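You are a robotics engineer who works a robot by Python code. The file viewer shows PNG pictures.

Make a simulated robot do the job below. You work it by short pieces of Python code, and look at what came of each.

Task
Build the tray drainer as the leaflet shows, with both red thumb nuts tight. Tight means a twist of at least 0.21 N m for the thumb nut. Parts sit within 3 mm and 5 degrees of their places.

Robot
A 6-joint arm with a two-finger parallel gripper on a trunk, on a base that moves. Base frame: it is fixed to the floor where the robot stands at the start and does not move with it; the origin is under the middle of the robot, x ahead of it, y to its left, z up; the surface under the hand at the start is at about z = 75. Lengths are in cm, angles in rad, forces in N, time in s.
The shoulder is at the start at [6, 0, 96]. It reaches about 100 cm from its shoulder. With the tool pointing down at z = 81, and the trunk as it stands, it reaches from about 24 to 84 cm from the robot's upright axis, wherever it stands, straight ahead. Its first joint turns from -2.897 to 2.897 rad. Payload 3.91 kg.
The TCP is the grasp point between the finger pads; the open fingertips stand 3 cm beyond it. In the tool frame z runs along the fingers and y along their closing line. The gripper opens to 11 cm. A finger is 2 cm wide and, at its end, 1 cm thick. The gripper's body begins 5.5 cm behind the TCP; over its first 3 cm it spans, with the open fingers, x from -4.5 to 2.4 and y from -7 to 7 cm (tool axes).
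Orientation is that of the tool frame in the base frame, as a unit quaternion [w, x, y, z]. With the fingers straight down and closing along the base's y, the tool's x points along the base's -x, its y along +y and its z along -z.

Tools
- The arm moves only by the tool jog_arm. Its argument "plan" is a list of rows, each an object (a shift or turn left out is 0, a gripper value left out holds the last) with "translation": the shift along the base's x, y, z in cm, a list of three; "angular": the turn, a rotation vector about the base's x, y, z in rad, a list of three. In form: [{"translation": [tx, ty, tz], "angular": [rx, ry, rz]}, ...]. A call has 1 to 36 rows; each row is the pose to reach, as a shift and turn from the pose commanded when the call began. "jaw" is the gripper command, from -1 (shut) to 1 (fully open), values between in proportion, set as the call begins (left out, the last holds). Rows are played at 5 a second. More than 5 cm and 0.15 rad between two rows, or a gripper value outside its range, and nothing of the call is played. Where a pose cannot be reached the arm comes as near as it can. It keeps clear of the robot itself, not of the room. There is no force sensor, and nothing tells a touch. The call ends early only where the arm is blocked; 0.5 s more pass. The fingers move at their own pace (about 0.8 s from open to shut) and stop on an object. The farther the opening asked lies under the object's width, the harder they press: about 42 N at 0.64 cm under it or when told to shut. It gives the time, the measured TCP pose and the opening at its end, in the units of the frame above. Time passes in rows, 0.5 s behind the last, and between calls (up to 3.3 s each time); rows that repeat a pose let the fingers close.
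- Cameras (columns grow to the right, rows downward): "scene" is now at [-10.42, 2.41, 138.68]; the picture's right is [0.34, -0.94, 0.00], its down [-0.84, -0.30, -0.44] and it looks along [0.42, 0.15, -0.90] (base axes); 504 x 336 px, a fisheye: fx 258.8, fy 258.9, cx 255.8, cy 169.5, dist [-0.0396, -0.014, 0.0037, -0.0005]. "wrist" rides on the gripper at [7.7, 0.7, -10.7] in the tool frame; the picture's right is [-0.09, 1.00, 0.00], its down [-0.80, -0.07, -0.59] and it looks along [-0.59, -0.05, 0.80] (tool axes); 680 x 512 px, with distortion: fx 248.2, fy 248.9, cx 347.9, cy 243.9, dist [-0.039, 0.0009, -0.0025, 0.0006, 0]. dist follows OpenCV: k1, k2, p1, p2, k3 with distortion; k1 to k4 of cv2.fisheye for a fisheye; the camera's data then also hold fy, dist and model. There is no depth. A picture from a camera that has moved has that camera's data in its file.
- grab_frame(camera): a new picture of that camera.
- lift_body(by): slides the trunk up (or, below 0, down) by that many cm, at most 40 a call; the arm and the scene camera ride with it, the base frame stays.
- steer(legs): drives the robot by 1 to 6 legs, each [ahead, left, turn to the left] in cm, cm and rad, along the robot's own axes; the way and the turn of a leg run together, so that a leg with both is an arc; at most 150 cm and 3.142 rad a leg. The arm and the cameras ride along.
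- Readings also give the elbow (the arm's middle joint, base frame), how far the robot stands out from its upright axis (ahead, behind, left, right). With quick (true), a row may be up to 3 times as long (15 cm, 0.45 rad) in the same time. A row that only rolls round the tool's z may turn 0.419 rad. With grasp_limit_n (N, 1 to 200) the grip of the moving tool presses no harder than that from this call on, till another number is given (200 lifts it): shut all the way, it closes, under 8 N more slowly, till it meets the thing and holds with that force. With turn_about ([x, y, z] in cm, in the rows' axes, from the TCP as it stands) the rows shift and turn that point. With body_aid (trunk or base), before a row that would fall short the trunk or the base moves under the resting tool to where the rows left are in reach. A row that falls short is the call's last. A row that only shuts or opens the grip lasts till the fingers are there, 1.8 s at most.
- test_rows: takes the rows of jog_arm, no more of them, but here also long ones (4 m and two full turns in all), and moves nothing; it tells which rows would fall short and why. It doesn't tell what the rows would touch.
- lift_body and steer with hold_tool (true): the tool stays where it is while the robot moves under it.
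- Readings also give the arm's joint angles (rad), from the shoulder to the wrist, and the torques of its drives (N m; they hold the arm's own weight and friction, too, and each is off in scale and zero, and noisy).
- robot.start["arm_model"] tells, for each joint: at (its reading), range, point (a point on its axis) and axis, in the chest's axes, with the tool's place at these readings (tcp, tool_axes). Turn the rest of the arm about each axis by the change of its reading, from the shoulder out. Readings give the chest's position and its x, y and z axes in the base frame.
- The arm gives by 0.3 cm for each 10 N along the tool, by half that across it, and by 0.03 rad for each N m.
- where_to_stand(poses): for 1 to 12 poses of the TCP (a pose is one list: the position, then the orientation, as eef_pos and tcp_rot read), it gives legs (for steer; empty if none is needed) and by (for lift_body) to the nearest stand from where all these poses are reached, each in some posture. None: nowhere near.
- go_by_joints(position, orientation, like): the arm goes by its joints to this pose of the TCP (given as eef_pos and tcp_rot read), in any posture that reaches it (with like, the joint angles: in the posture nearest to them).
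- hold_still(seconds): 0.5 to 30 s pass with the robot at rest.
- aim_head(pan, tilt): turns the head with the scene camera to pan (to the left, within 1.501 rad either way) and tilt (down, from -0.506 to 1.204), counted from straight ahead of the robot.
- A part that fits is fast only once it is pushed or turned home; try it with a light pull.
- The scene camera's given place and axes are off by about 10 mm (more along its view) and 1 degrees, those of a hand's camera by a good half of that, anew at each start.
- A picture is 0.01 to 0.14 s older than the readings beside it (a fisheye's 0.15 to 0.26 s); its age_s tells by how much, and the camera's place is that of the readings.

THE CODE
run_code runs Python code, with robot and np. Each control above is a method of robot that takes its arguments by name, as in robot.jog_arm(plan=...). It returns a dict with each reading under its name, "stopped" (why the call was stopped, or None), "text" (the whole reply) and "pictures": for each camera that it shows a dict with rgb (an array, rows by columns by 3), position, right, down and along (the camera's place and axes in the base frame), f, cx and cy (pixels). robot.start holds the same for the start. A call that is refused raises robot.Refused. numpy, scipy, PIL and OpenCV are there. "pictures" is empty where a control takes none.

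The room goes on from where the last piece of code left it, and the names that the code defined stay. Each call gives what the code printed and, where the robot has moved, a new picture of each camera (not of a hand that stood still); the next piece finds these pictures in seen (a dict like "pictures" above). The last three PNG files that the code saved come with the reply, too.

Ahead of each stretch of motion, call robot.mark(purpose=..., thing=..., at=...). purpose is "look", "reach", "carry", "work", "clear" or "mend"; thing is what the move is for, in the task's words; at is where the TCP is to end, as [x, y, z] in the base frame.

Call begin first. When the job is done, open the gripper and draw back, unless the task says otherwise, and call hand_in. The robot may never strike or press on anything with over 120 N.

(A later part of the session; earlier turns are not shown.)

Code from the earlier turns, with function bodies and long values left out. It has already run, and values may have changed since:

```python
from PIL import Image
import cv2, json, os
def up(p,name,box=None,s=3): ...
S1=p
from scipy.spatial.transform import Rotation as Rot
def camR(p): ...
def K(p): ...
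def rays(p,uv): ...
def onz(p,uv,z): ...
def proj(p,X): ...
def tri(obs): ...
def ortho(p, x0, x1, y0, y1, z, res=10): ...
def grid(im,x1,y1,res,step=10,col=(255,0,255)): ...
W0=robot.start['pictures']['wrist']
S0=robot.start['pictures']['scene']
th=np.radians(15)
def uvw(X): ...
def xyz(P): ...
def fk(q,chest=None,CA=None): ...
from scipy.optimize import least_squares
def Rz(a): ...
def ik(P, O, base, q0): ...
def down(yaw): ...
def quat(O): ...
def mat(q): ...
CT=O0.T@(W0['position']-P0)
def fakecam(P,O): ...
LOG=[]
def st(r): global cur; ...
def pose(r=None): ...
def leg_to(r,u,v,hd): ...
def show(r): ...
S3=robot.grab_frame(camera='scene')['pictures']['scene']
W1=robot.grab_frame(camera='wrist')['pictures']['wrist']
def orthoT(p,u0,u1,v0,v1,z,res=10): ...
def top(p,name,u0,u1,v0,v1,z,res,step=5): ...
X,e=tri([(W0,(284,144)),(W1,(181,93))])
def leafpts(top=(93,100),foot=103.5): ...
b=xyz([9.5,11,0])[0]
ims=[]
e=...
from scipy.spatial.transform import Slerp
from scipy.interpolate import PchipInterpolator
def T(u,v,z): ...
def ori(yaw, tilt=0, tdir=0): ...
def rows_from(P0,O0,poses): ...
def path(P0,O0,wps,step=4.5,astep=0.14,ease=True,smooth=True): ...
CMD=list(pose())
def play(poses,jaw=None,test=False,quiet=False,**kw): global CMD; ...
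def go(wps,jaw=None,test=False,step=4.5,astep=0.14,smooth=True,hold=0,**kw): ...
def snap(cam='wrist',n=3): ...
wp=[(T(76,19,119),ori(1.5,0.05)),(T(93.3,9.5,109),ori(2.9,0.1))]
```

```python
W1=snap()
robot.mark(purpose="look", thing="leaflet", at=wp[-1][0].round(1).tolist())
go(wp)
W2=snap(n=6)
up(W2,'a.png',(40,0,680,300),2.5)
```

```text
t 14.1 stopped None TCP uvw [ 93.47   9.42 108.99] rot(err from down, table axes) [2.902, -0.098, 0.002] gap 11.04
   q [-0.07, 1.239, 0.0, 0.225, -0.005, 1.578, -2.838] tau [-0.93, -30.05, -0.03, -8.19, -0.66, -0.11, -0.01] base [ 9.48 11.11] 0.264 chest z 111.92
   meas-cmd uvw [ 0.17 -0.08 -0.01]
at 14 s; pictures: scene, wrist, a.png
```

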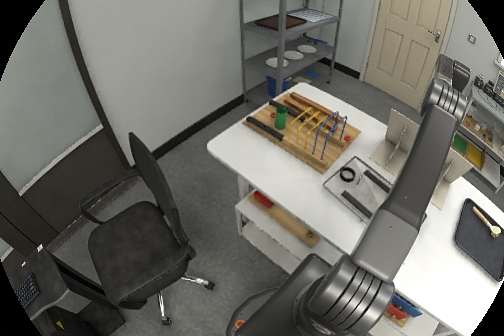

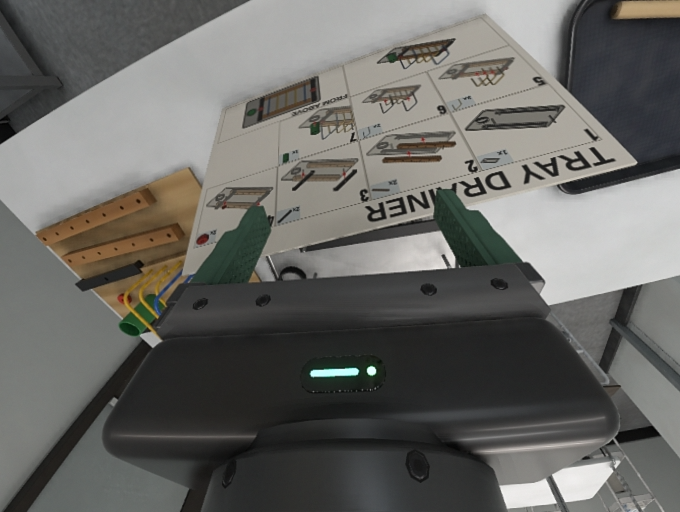

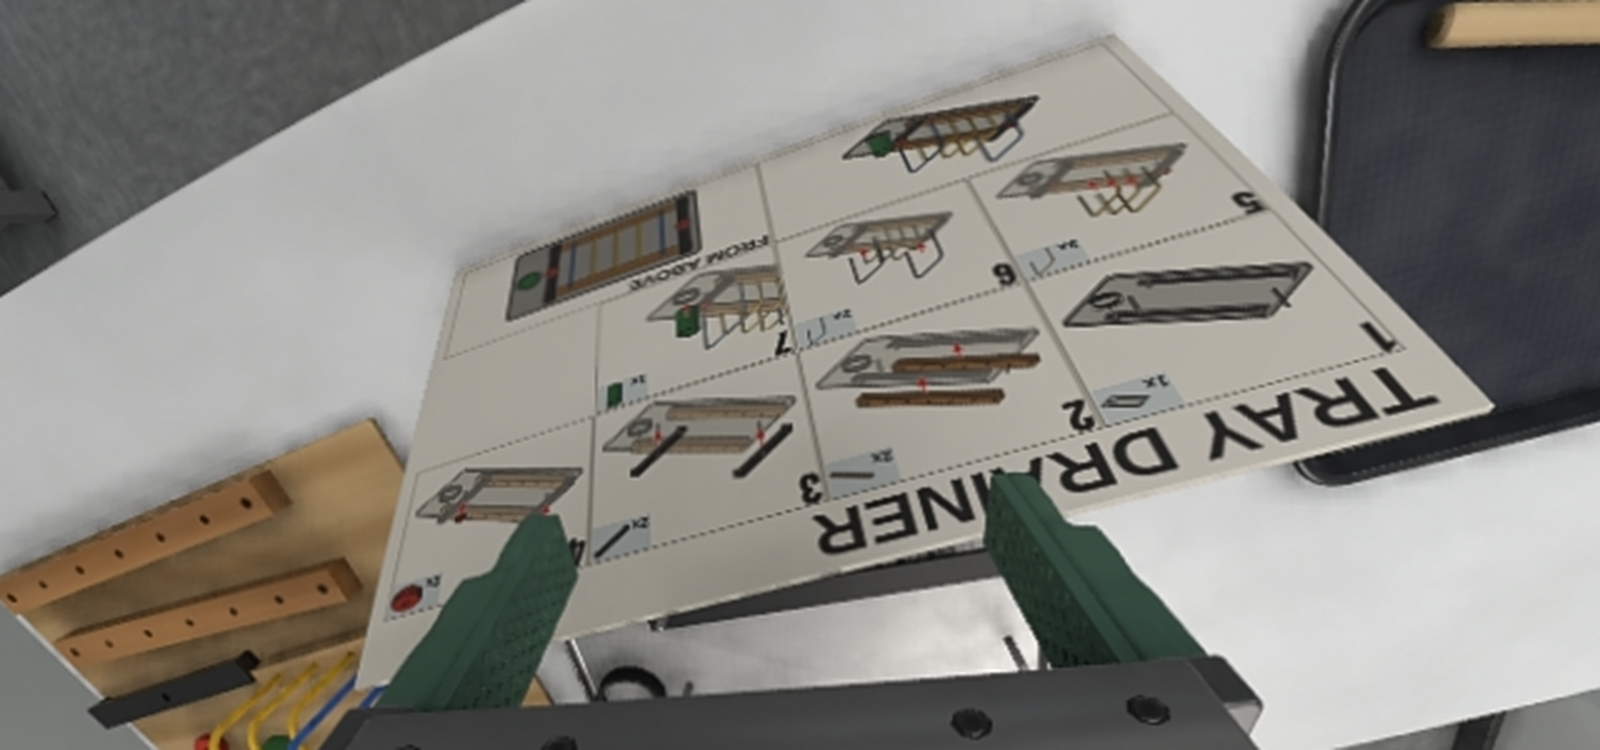

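```python
W2=snap(n=12)
c=np.array([(1494,408),(357,688),(456,272),(1115,35)])/2.5+[40,0]-0.3
n=cv2.undistortPoints(c.reshape(-1,1,2),K(W2),np.array(W2['dist'])).reshape(-1,2)
Wd,Hd=2400,1700
Hm=cv2.getPerspectiveTransform(np.float32([(0,0),(Wd,0),(Wd,Hd),(0,Hd)]),np.float32(n))
gx,gy=np.meshgrid(np.arange(Wd),np.arange(Hd))
q=np.c_[gx.ravel(),gy.ravel(),np.ones(gx.size)]@Hm.T; q/=q[:,2:]
uv=proj(W2,W2['position']+q@camR(W2).T).reshape(Hd,Wd,2).astype(np.float32)
LF=cv2.remap(W2['rgb'],uv[...,0],uv[...,1],cv2.INTER_LANCZOS4)
LF=np.clip(LF*1.3,0,255).astype(np.uint8)
Image.fromarray(LF).resize((1560,1105),Image.LANCZOS).save('a.png')
Image.fromarray(LF[150:750,500:1900]).save('b.png')
Image.fromarray(LF[1100:1700,300:2200]).save('c.png')
```

```text
at 14 s; pictures: a.png, b.png, c.png
```

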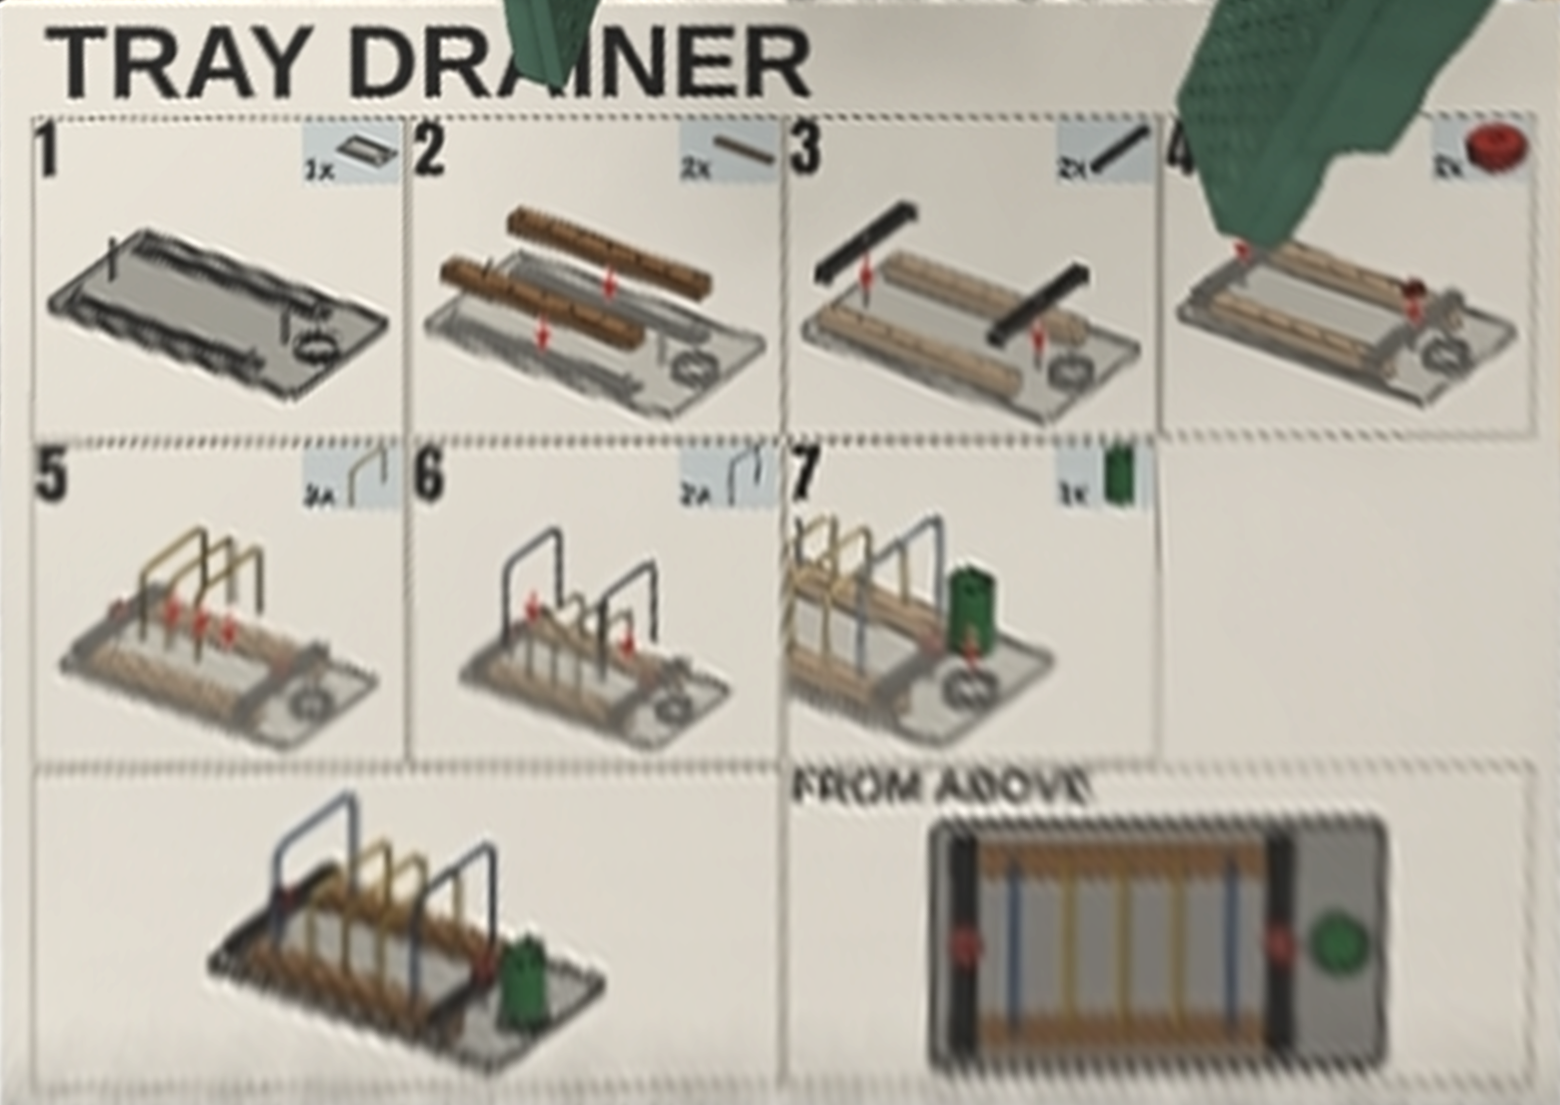

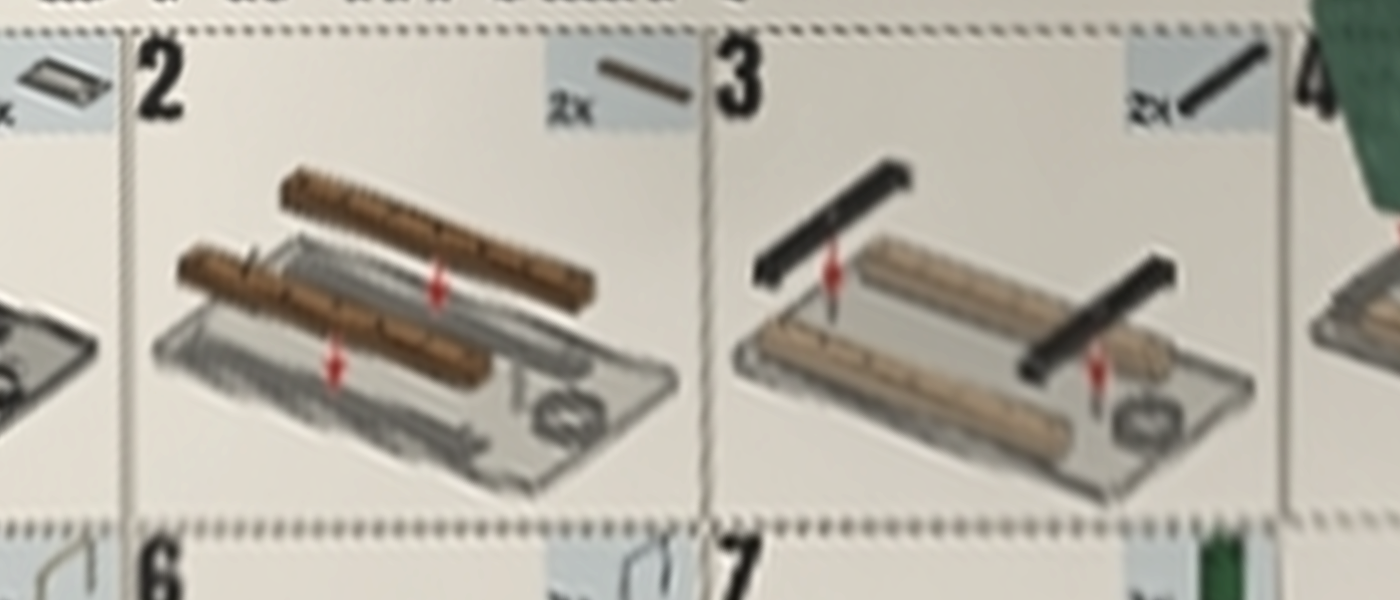

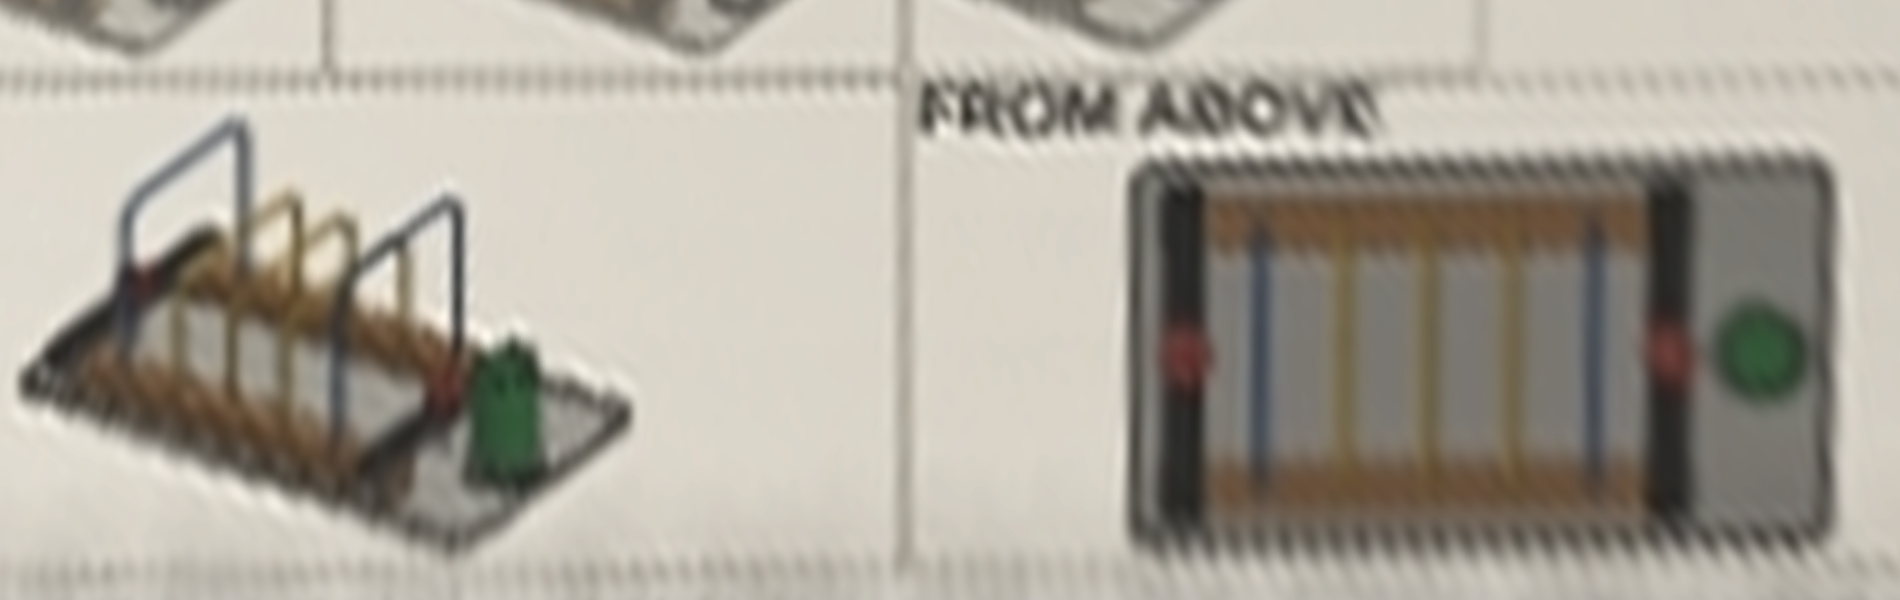

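```python
for p in (W0,W1,W2):
    print(np.round(p['O'].T@(p['position']-p['P']),3), np.round(Rot.from_matrix(p['O'].T@camR(p)).as_rotvec(),4).tolist())
print(W2['position'].tolist(), cur['eef_pos'],cur['tcp_rot'])
def zoom(p,name,box,s=8,gain=1.0,marks=None,step=10):
    x0,y0,x1,y1=box
    im=p['rgb'][y0:y1,x0:x1].astype(np.float32)*gain
    im=cv2.resize(im,None,fx=s,fy=s,interpolation=cv2.INTER_CUBIC).clip(0,255).astype(np.uint8)
    for x in range((x0//step+1)*step,x1,step):
        u=int((x-x0+.5)*s); cv2.line(im,(u,0),(u,6),(255,0,255),1); cv2.putText(im,str(x),(u-12,18),0,0.4,(255,0,255),1)
    for y in range((y0//step+1)*step,y1,step):
        v=int((y-y0+.5)*s); cv2.line(im,(0,v),(6,v),(255,0,255),1); cv2.putText(im,str(y),(8,v+4),0,0.4,(255,0,255),1)
    if marks is not None:
        for m in marks:
            if np.isfinite(m).all(): cv2.drawMarker(im,(int((m[0]-x0+.5)*s),int((m[1]-y0+.5)*s)),(0,255,255),0,9,1)
    if name: Image.fromarray(im).save(name)
    return im
zoom(W2,'a.png',(30,155,230,345),6,1.3)
zoom(W1,'b.png',(390,185,590,265),8,1.3)
zoom(W0,'c.png',(545,80,680,275),6,1.3)
```

```text
[  7.85   0.78 -10.62] [-0.4806, -0.5277, 1.5968]
[  7.57   0.56 -10.61] [-0.4821, -0.5265, 1.5982]
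[  7.75   0.73 -10.75] [-0.4822, -0.5257, 1.5975]
[94.57, 32.43, 120.4] [87.85, 33.29, 108.99] [-0.013, 0.999, 0.011, 0.047]
at 14 s; pictures: a.png, b.png, c.png
```

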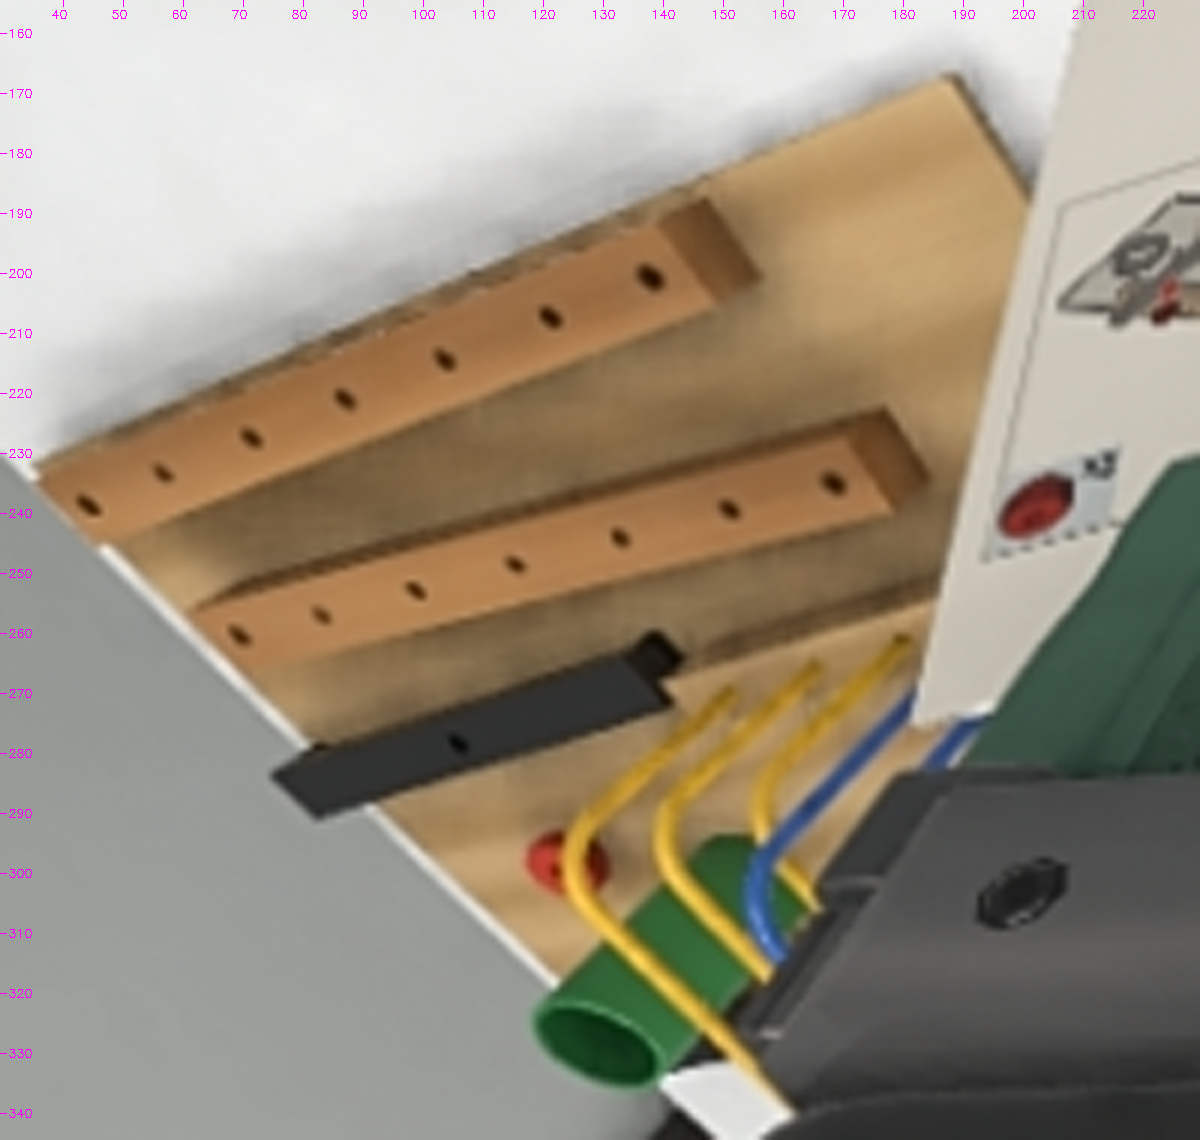

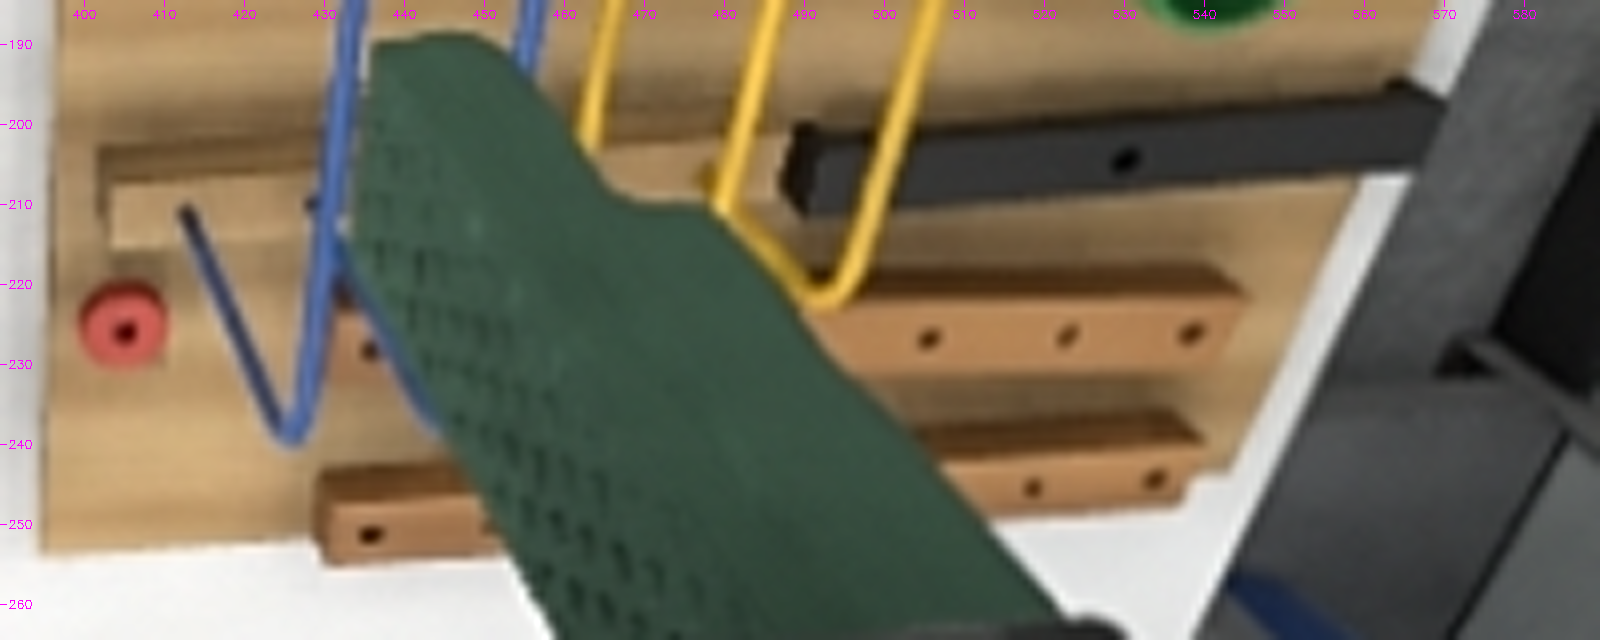

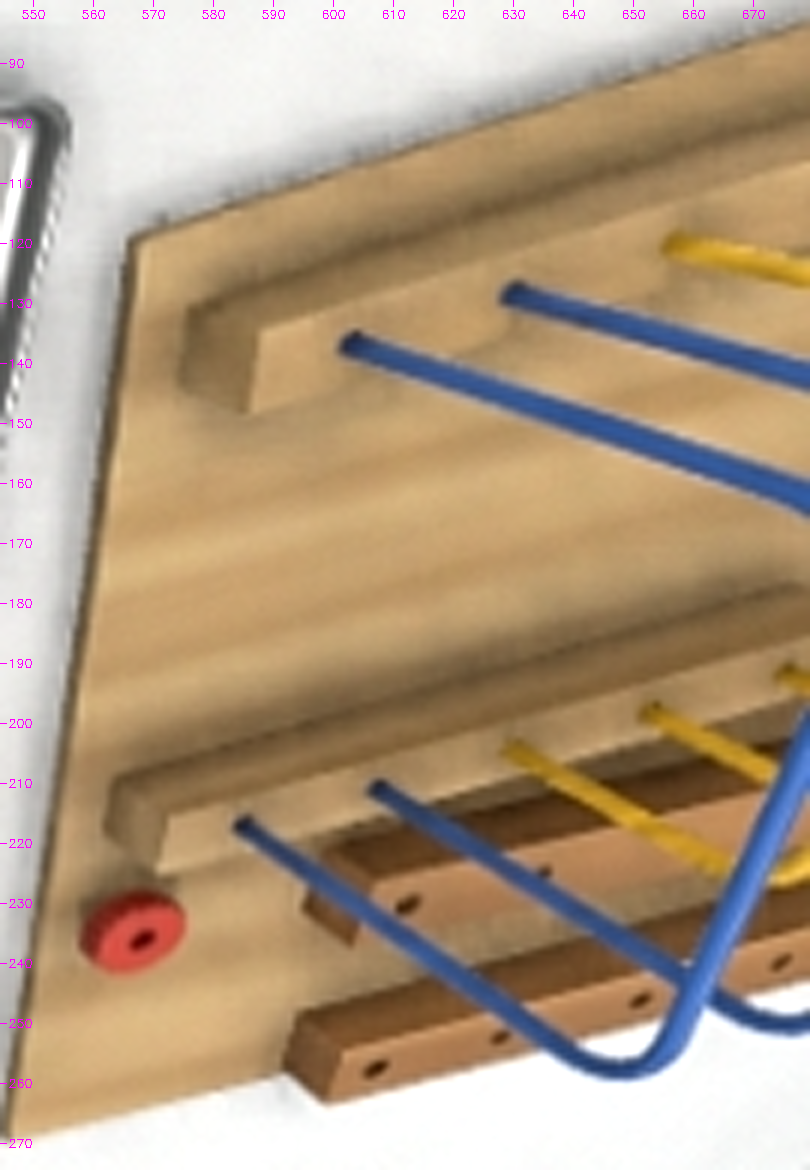

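```python
def zp(box,s,pts): return [(box[0]+x/s-0.5,box[1]+y/s-0.5) for x,y in pts]
def blob(p,uv,r=3,sign=-1,it=3):
    g=p['rgb'].astype(float).mean(2); x,y=uv
    for _ in range(it):
        x0,y0=int(round(x)),int(round(y)); R_=int(np.ceil(r))+1
        ys,xs=np.mgrid[y0-R_:y0+R_+1,x0-R_:x0+R_+1]; a=g[ys,xs]; d=np.hypot(xs-x,ys-y)
        bg=np.median(a[(d>r-0.7)&(d<r+1)]); w=np.clip(sign*(a-bg),0,None)*(d<=r); w=np.clip(w-0.2*w.max(),0,None)
        x=(w*xs).sum()/w.sum(); y=(w*ys).sum()/w.sum()
    return (x,y)
PIC={'W0':W0,'W1':W1,'W2':W2}; OBS={}
W0['stance']=0; W1['stance']=1; W2['stance']=1
def add(pic,names,pts,ref=0,sig=0.3,sign=-1):
    for n_,uv in zip(names.split(),pts):
        OBS[(pic,n_)]=(blob(PIC[pic],uv,ref,sign) if ref else tuple(uv),sig)
add('W2','F1 F2 F3 F4 F5 F6 F7 N1 N2 N3 N4 N5 N6 N7',zp((30,155),6,[(650,277),(551,317),(445,360),(345,400),(251,438),(163,473),(89,505),(833,483),(730,510),(620,538),(515,565),(416,591),(322,615),(240,636)]),3)
add('W2','barFh',zp((30,155),6,[(458,744)]),3)
add('W1','F1 F6 F7 N5 N6 N7 barFh nutAh',zp((390,185),8,[(371,534),(1033,488),(1156,480),(930,339),(1067,335),(1190,333),(1126,160),(125,331)]),2.6)
add('W1','N1',zp((390,185),8,[(372,350)]),0,0.6)
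add('W0','F1 F2 F3 F4 N1 nutAh',zp((545,80),6,[(376,1069),(501,1037),(641,1000),(781,962),(408,905),(142,939)]),3)
add('W0','speck',[(284,144)],0,0.5); add('W1','speck',[(181,93)],0,0.5)
add('W0','bdNR',zp((545,80),6,[(133,238)]),0,0.8)
add('W2','bdFR',zp((30,155),6,[(947,77)]),0,0.8); add('W1','bdFR',zp((390,185),8,[(44,553)]),0,0.8); add('W0','bdFR',zp((545,80),6,[(6,1138)]),0,0.8)
zoom(W0,'a.png',(295,85,565,260),6,1.2)
zoom(W1,'b.png',(185,90,440,215),6,1.2)
zoom(W2,'c.png',(260,205,470,290),7,1.2)
```

```text
at 14 s; pictures: a.png, b.png, c.png
```

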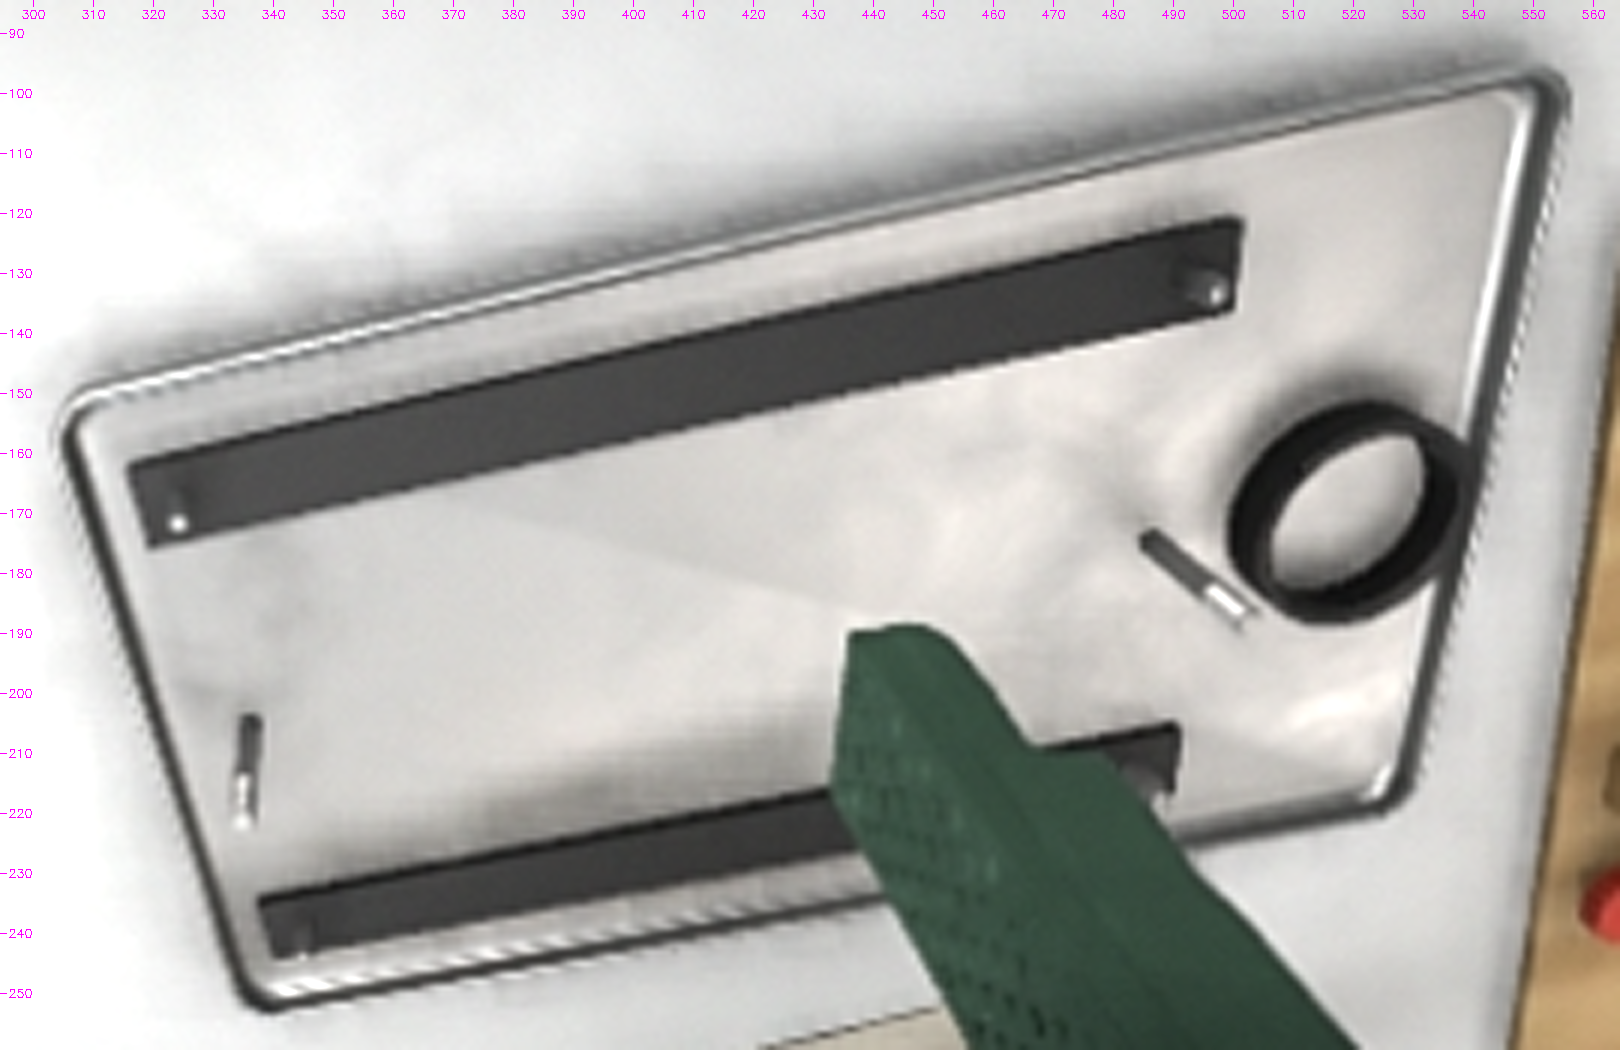

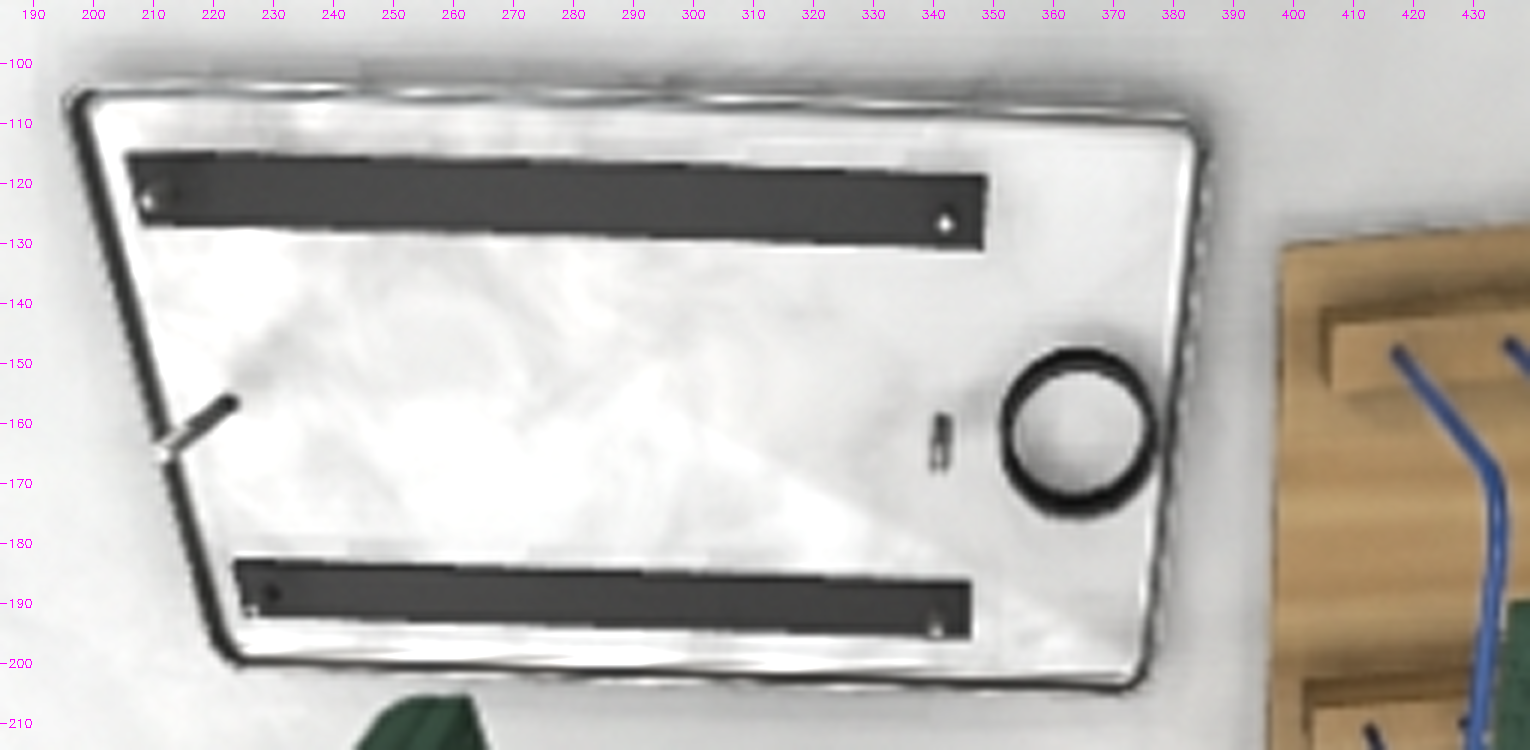

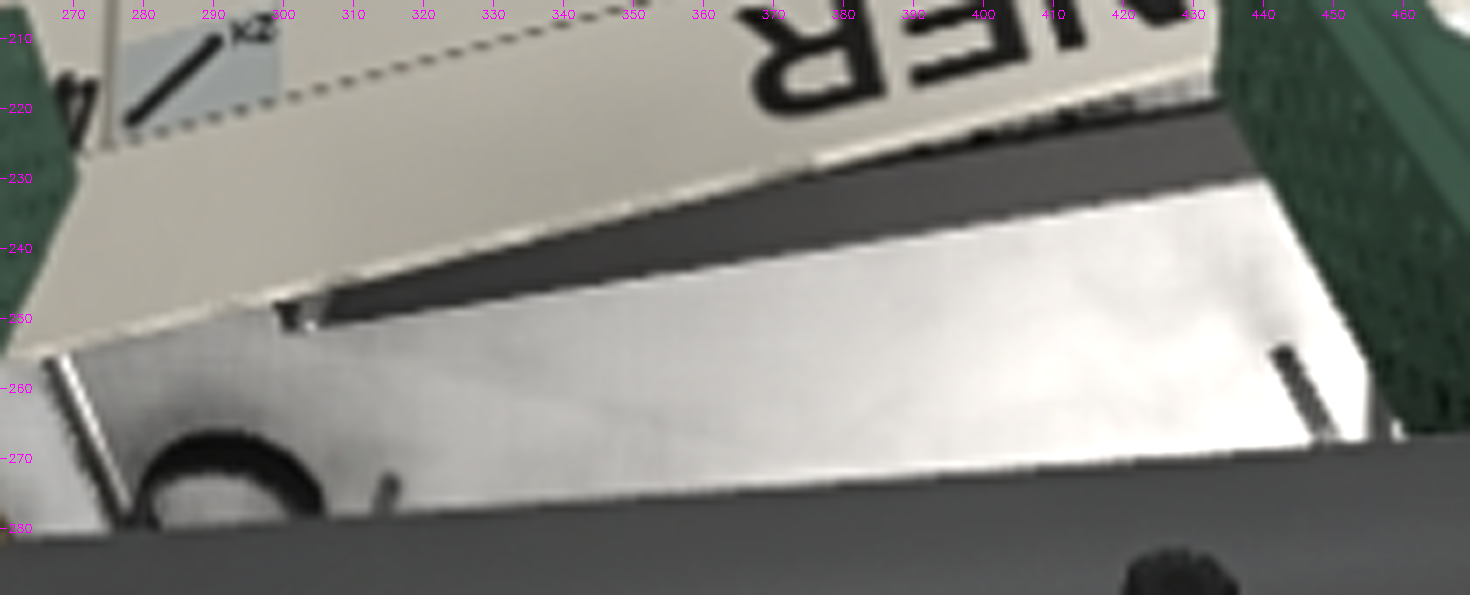

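```python
add('W0','nRa nRb nLa nLb fRa fRb fLa sRb sLb',zp((295,85),6,[(127,465),(148,550),(1243,215),(1236,310),(257,898),(274,960),(1180,721),(250,721),(1151,541)]),0,0.4)
add('W1','nRa nRb nLa nLb fRa fRb fLa fLb sRb sLb',zp((185,90),6,[(124,152),(141,225),(988,174),(984,251),(232,559),(246,615),(972,580),(971,639),(230,403),(941,421)]),0,0.4)
add('W2','fLa sRb sLb pFL',zp((260,205),7,[(285,331),(1283,353),(391,484),(311,325)]),0,0.6)
add('W0','sRt sLt pNR pNL pFR pFL fLb',zp((295,85),6,[(243,824),(1250,620),(178,523),(1217,294),(303,952),(1160,797),(1174,793)]),0,0.7)
add('W1','sRt sLt pNR pNL pFR pFL',zp((185,90),6,[(162,455),(938,467),(148,201),(945,223),(250,611),(936,630)]),0,0.7)
CT=np.array([7.72,0.70,-10.68]); CR=Rot.from_rotvec([-0.4817,-0.5266,1.5975]).as_matrix()
def rv(x): return Rot.from_rotvec(x).as_matrix()
def toolpose(p):
    # mean of the TCP reading and the pose implied by the camera's data
    Oc=camR(p)@CR.T; Om=rv(0.5*Rot.from_matrix(Oc@p['O'].T).as_rotvec())@p['O']
    return 0.5*(p['P']+p['position']-Om@CT),Om
HE=np.zeros(6); PT={}; DP={}; DS={}
def cam_of(P,O,he=None,base=None):
    he=HE if he is None else he
    c={k:W0[k] for k in ('f','fy','cx','cy','dist','model')}
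    c['position']=P+O@(CT+he[:3]); Rm=O@rv(he[3:])@CR; c['right'],c['down'],c['along']=Rm.T
    if base is not None: c['rgb']=base['rgb']
    return c
def C(name):
    p=PIC[name]; P,O=toolpose(p); d=DP.get(name,np.zeros(6)); s=DS.get(p['stance'],np.zeros(3))
    c=cam_of(P+d[:3]+s,rv(d[3:])@O,None,p); c['P']=P+d[:3]+s; c['O']=rv(d[3:])@O; return c
CONS=[]; TOBS=[]
REF=1
def BA(verbose=True,sp=0.07,sr=0.0015):
    global HE
    cnt={}
    for (pi,n_) in OBS: cnt.setdefault(n_,[]).append(pi)
    names=[n_ for n_ in cnt if len(cnt[n_])>=2 or n_ in PT]
    pics=sorted({pi for (pi,n_) in OBS if n_ in names}); sts=sorted({PIC[p]['stance'] for p in pics}-{REF})
    for n_ in names:
        if n_ not in PT: PT[n_]=tri([(C(pi),OBS[(pi,n_)][0]) for pi in cnt[n_]])[0]
    TP={p:toolpose(PIC[p]) for p in pics}
    byp={p:[n_ for n_ in names if (p,n_) in OBS] for p in pics}
    ni={n_:i for i,n_ in enumerate(names)}
    UV={p:np.array([OBS[(p,n_)][0] for n_ in byp[p]]) for p in pics}; SG={p:np.array([OBS[(p,n_)][1] for n_ in byp[p]]) for p in pics}
    IDX={p:[ni[n_] for n_ in byp[p]] for p in pics}
    X0=np.array([PT[n_] for n_ in names])
    x0=np.r_[HE,np.concatenate([DP.get(p,np.zeros(6)) for p in pics]),np.concatenate([DS.get(s,np.zeros(3)) for s in sts]) if sts else [],X0.ravel()]
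    def un(x):
        he=x[:6]; d=x[6:6+6*len(pics)].reshape(-1,6); k=6+6*len(pics); s=x[k:k+3*len(sts)].reshape(-1,3); X=x[k+3*len(sts):].reshape(-1,3); return he,d,s,X
    def f(x,det=False):
        he,d,s,X=un(x); out=[]; D={}
        for i,p in enumerate(pics):
            so=s[sts.index(PIC[p]['stance'])] if PIC[p]['stance']!=REF else 0
            c=cam_of(TP[p][0]+d[i,:3]+so,rv(d[i,3:])@TP[p][1],he)
            e=proj(c,X[IDX[p]])-UV[p]; D[p]=e; out.append((e/SG[p][:,None]).ravel())
        if det: return D
        out+= [he[:3]/0.4,he[3:]/0.008,(d[:,:3]/sp).ravel(),(d[:,3:]/sr).ravel(),(s/np.array([0.15,0.15,0.05])).ravel(),((X-X0)/20).ravel()]
        G={n_:X[i] for n_,i in ni.items()}
        for fn in CONS: out.append(np.atleast_1d(fn(G,he)))
        return np.concatenate(out)
    sol=least_squares(f,x0,loss='soft_l1',f_scale=2,x_scale='jac')
    he,d,s,X=un(sol.x); HE=he.copy()
    for i,p in enumerate(pics): DP[p]=d[i].copy()
    for i,k in enumerate(sts): DS[k]=s[i].copy()
    for n_,i in ni.items(): PT[n_]=X[i].copy()
    cov=np.linalg.inv(sol.jac.T@sol.jac); sd=np.sqrt(np.diag(cov)); hs,_,_,Xs=un(sd)
    global SD; SD={n_:Xs[i] for n_,i in ni.items()}
    print('HE',np.round(HE,4).tolist(),'sd',np.round(hs,4).tolist(),'cost',round(sol.cost,1),'DS',DS)
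    if verbose:
        D=f(sol.x,True)
        for p in pics:
            print(p,'rms %.2f'%np.sqrt((D[p]**2).mean()),'dp',np.round(DP[p][:3],2).tolist(),np.round(DP[p][3:],4).tolist(),[(n_,e.round(1).tolist()) for n_,e,sg in zip(byp[p],D[p],SG[p]) if np.abs(e).max()>2*sg])
def pp(names):
    for n_ in names.split(): print(n_,uvw(PT[n_])[0],SD.get(n_))
def flat(names,sig=0.03):
    ns=names.split()
    def fn(G,he):
        z=np.array([G[n_][2] for n_ in ns if n_ in G]); return (z-z.mean())/sig
    return fn
CONS=[flat('nRa nRb nLa nLb fRa fRb fLa fLb'),flat('F1 F2 F3 F4 F5 F6 F7 N1 N2 N3 N4 N5 N6 N7')]
BA()
for n_ in 'F5 N2 N3 N4'.split(): PT[n_]=onz(C('W2'),OBS[('W2',n_)][0],PT['F1'][2])[0]
BA(); pp(' '.join(PT))
```

```text
HE [0.134, -0.0225, 0.0067, -0.0009, 0.0025, 0.0026] sd [0.2113, 0.1523, 0.3973, 0.0014, 0.0031, 0.005] cost 5.9 DS {0: array([ 0.01, -0.02,  0.  ])}
W0 rms 0.14 dp [0.0, -0.0, 0.01] [0.0002, -0.0002, 0.0004] []
W1 rms 0.16 dp [-0.01, 0.0, -0.01] [-0.0, 0.0003, -0.0004] []
W2 rms 0.11 dp [0.0, 0.0, 0.0] [0.0002, 0.0, -0.0001] []
HE [0.1347, -0.0222, 0.0087, -0.0009, 0.0025, 0.0026] sd [0.2113, 0.1522, 0.397, 0.0013, 0.0031, 0.005] cost 5.9 DS {0: array([ 0.01, -0.02,  0.  ])}
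W0 rms 0.14 dp [0.0, -0.0, 0.01] [0.0002, -0.0002, 0.0004] []
W1 rms 0.16 dp [-0.01, 0.0, -0.01] [-0.0, 0.0003, -0.0004] []
W2 rms 0.10 dp [0.0, 0.0, 0.0] [0.0002, 0.0, -0.0001] []
F1 [97.41 52.24 77.52] [0.22 0.24 0.49]
F2 [97.46 56.72 77.53] [0.24 0.27 0.49]
F3 [97.5  61.74 77.53] [0.26 0.29 0.49]
F4 [97.58 66.77 77.52] [0.29 0.32 0.49]
F6 [97.73 76.77 77.52] [0.33 0.37 0.49]
F7 [97.73 81.3  77.53] [0.35 0.39 0.49]
N1 [89.19 51.4  77.52] [0.2  0.22 0.49]
N5 [90.59 70.94 77.52] [0.29 0.32 0.49]
N6 [90.94 75.9  77.52] [0.31 0.35 0.49]
N7 [91.29 80.4  77.52] [0.34 0.38 0.49]
barFh [84.24 75.87 77.28] [0.31 0.35 0.51]
nutAh [88.27 42.98 76.6 ] [0.21 0.21 0.51]
speck [51.08 -5.99 74.17] [0.22 0.29 0.7 ]
bdFR [99.38 40.6  74.69] [0.22 0.26 0.55]
nRa [55.74 -1.93 74.97] [0.18 0.17 0.49]
nRb [58.32 -2.38 74.97] [0.17 0.17 0.49]
nLa [59.88 29.84 74.97] [0.13 0.14 0.49]
nLb [62.46 29.56 74.97] [0.13 0.14 0.49]
fRa [71.55 -3.98 74.97] [0.18 0.15 0.49]
fRb [74.24 -4.39 74.97] [0.19 0.15 0.49]
fLa [75.66 27.71 74.96] [0.11 0.11 0.49]
sRb [65.17 -1.72 74.5 ] [0.16 0.15 0.51]
sLb [68.9  27.11 74.63] [0.11 0.12 0.5 ]
fLb [78.42 27.4  74.97] [0.14 0.13 0.49]
pFL [76.81 26.03 77.08] [0.13 0.12 0.5 ]
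sRt [65.27 -1.74 80.8 ] [0.3  0.21 0.67]
sLt [68.74 27.11 80.84] [0.2  0.19 0.57]
pNR [57.27 -0.74 76.91] [0.24 0.23 0.72]
pNL [61.03 28.18 76.91] [0.17 0.19 0.59]
pFR [73.05 -2.8  77.02] [0.4  0.21 0.74]
F5 [97.62 71.79 77.52] [0.31 0.35 0.49]
N2 [89.53 55.92 77.52] [0.23 0.26 0.49]
N3 [89.89 60.91 77.52] [0.25 0.28 0.49]
N4 [90.24 65.91 77.52] [0.27 0.31 0.49]
at 14 s; pictures: none, as the robot has not moved
```

```python
zoom(W1,'a.png',(395,115,605,245),7,1.3)
zoom(S3,'b.png',(340,20,430,115),11,1.8)
zoom(S1,'c.png',(270,70,350,190),9,1.8)
print(S3['position'])
```

```text
[ -5.5   16.08 156.26]
at 14 s; pictures: a.png, b.png, c.png
```

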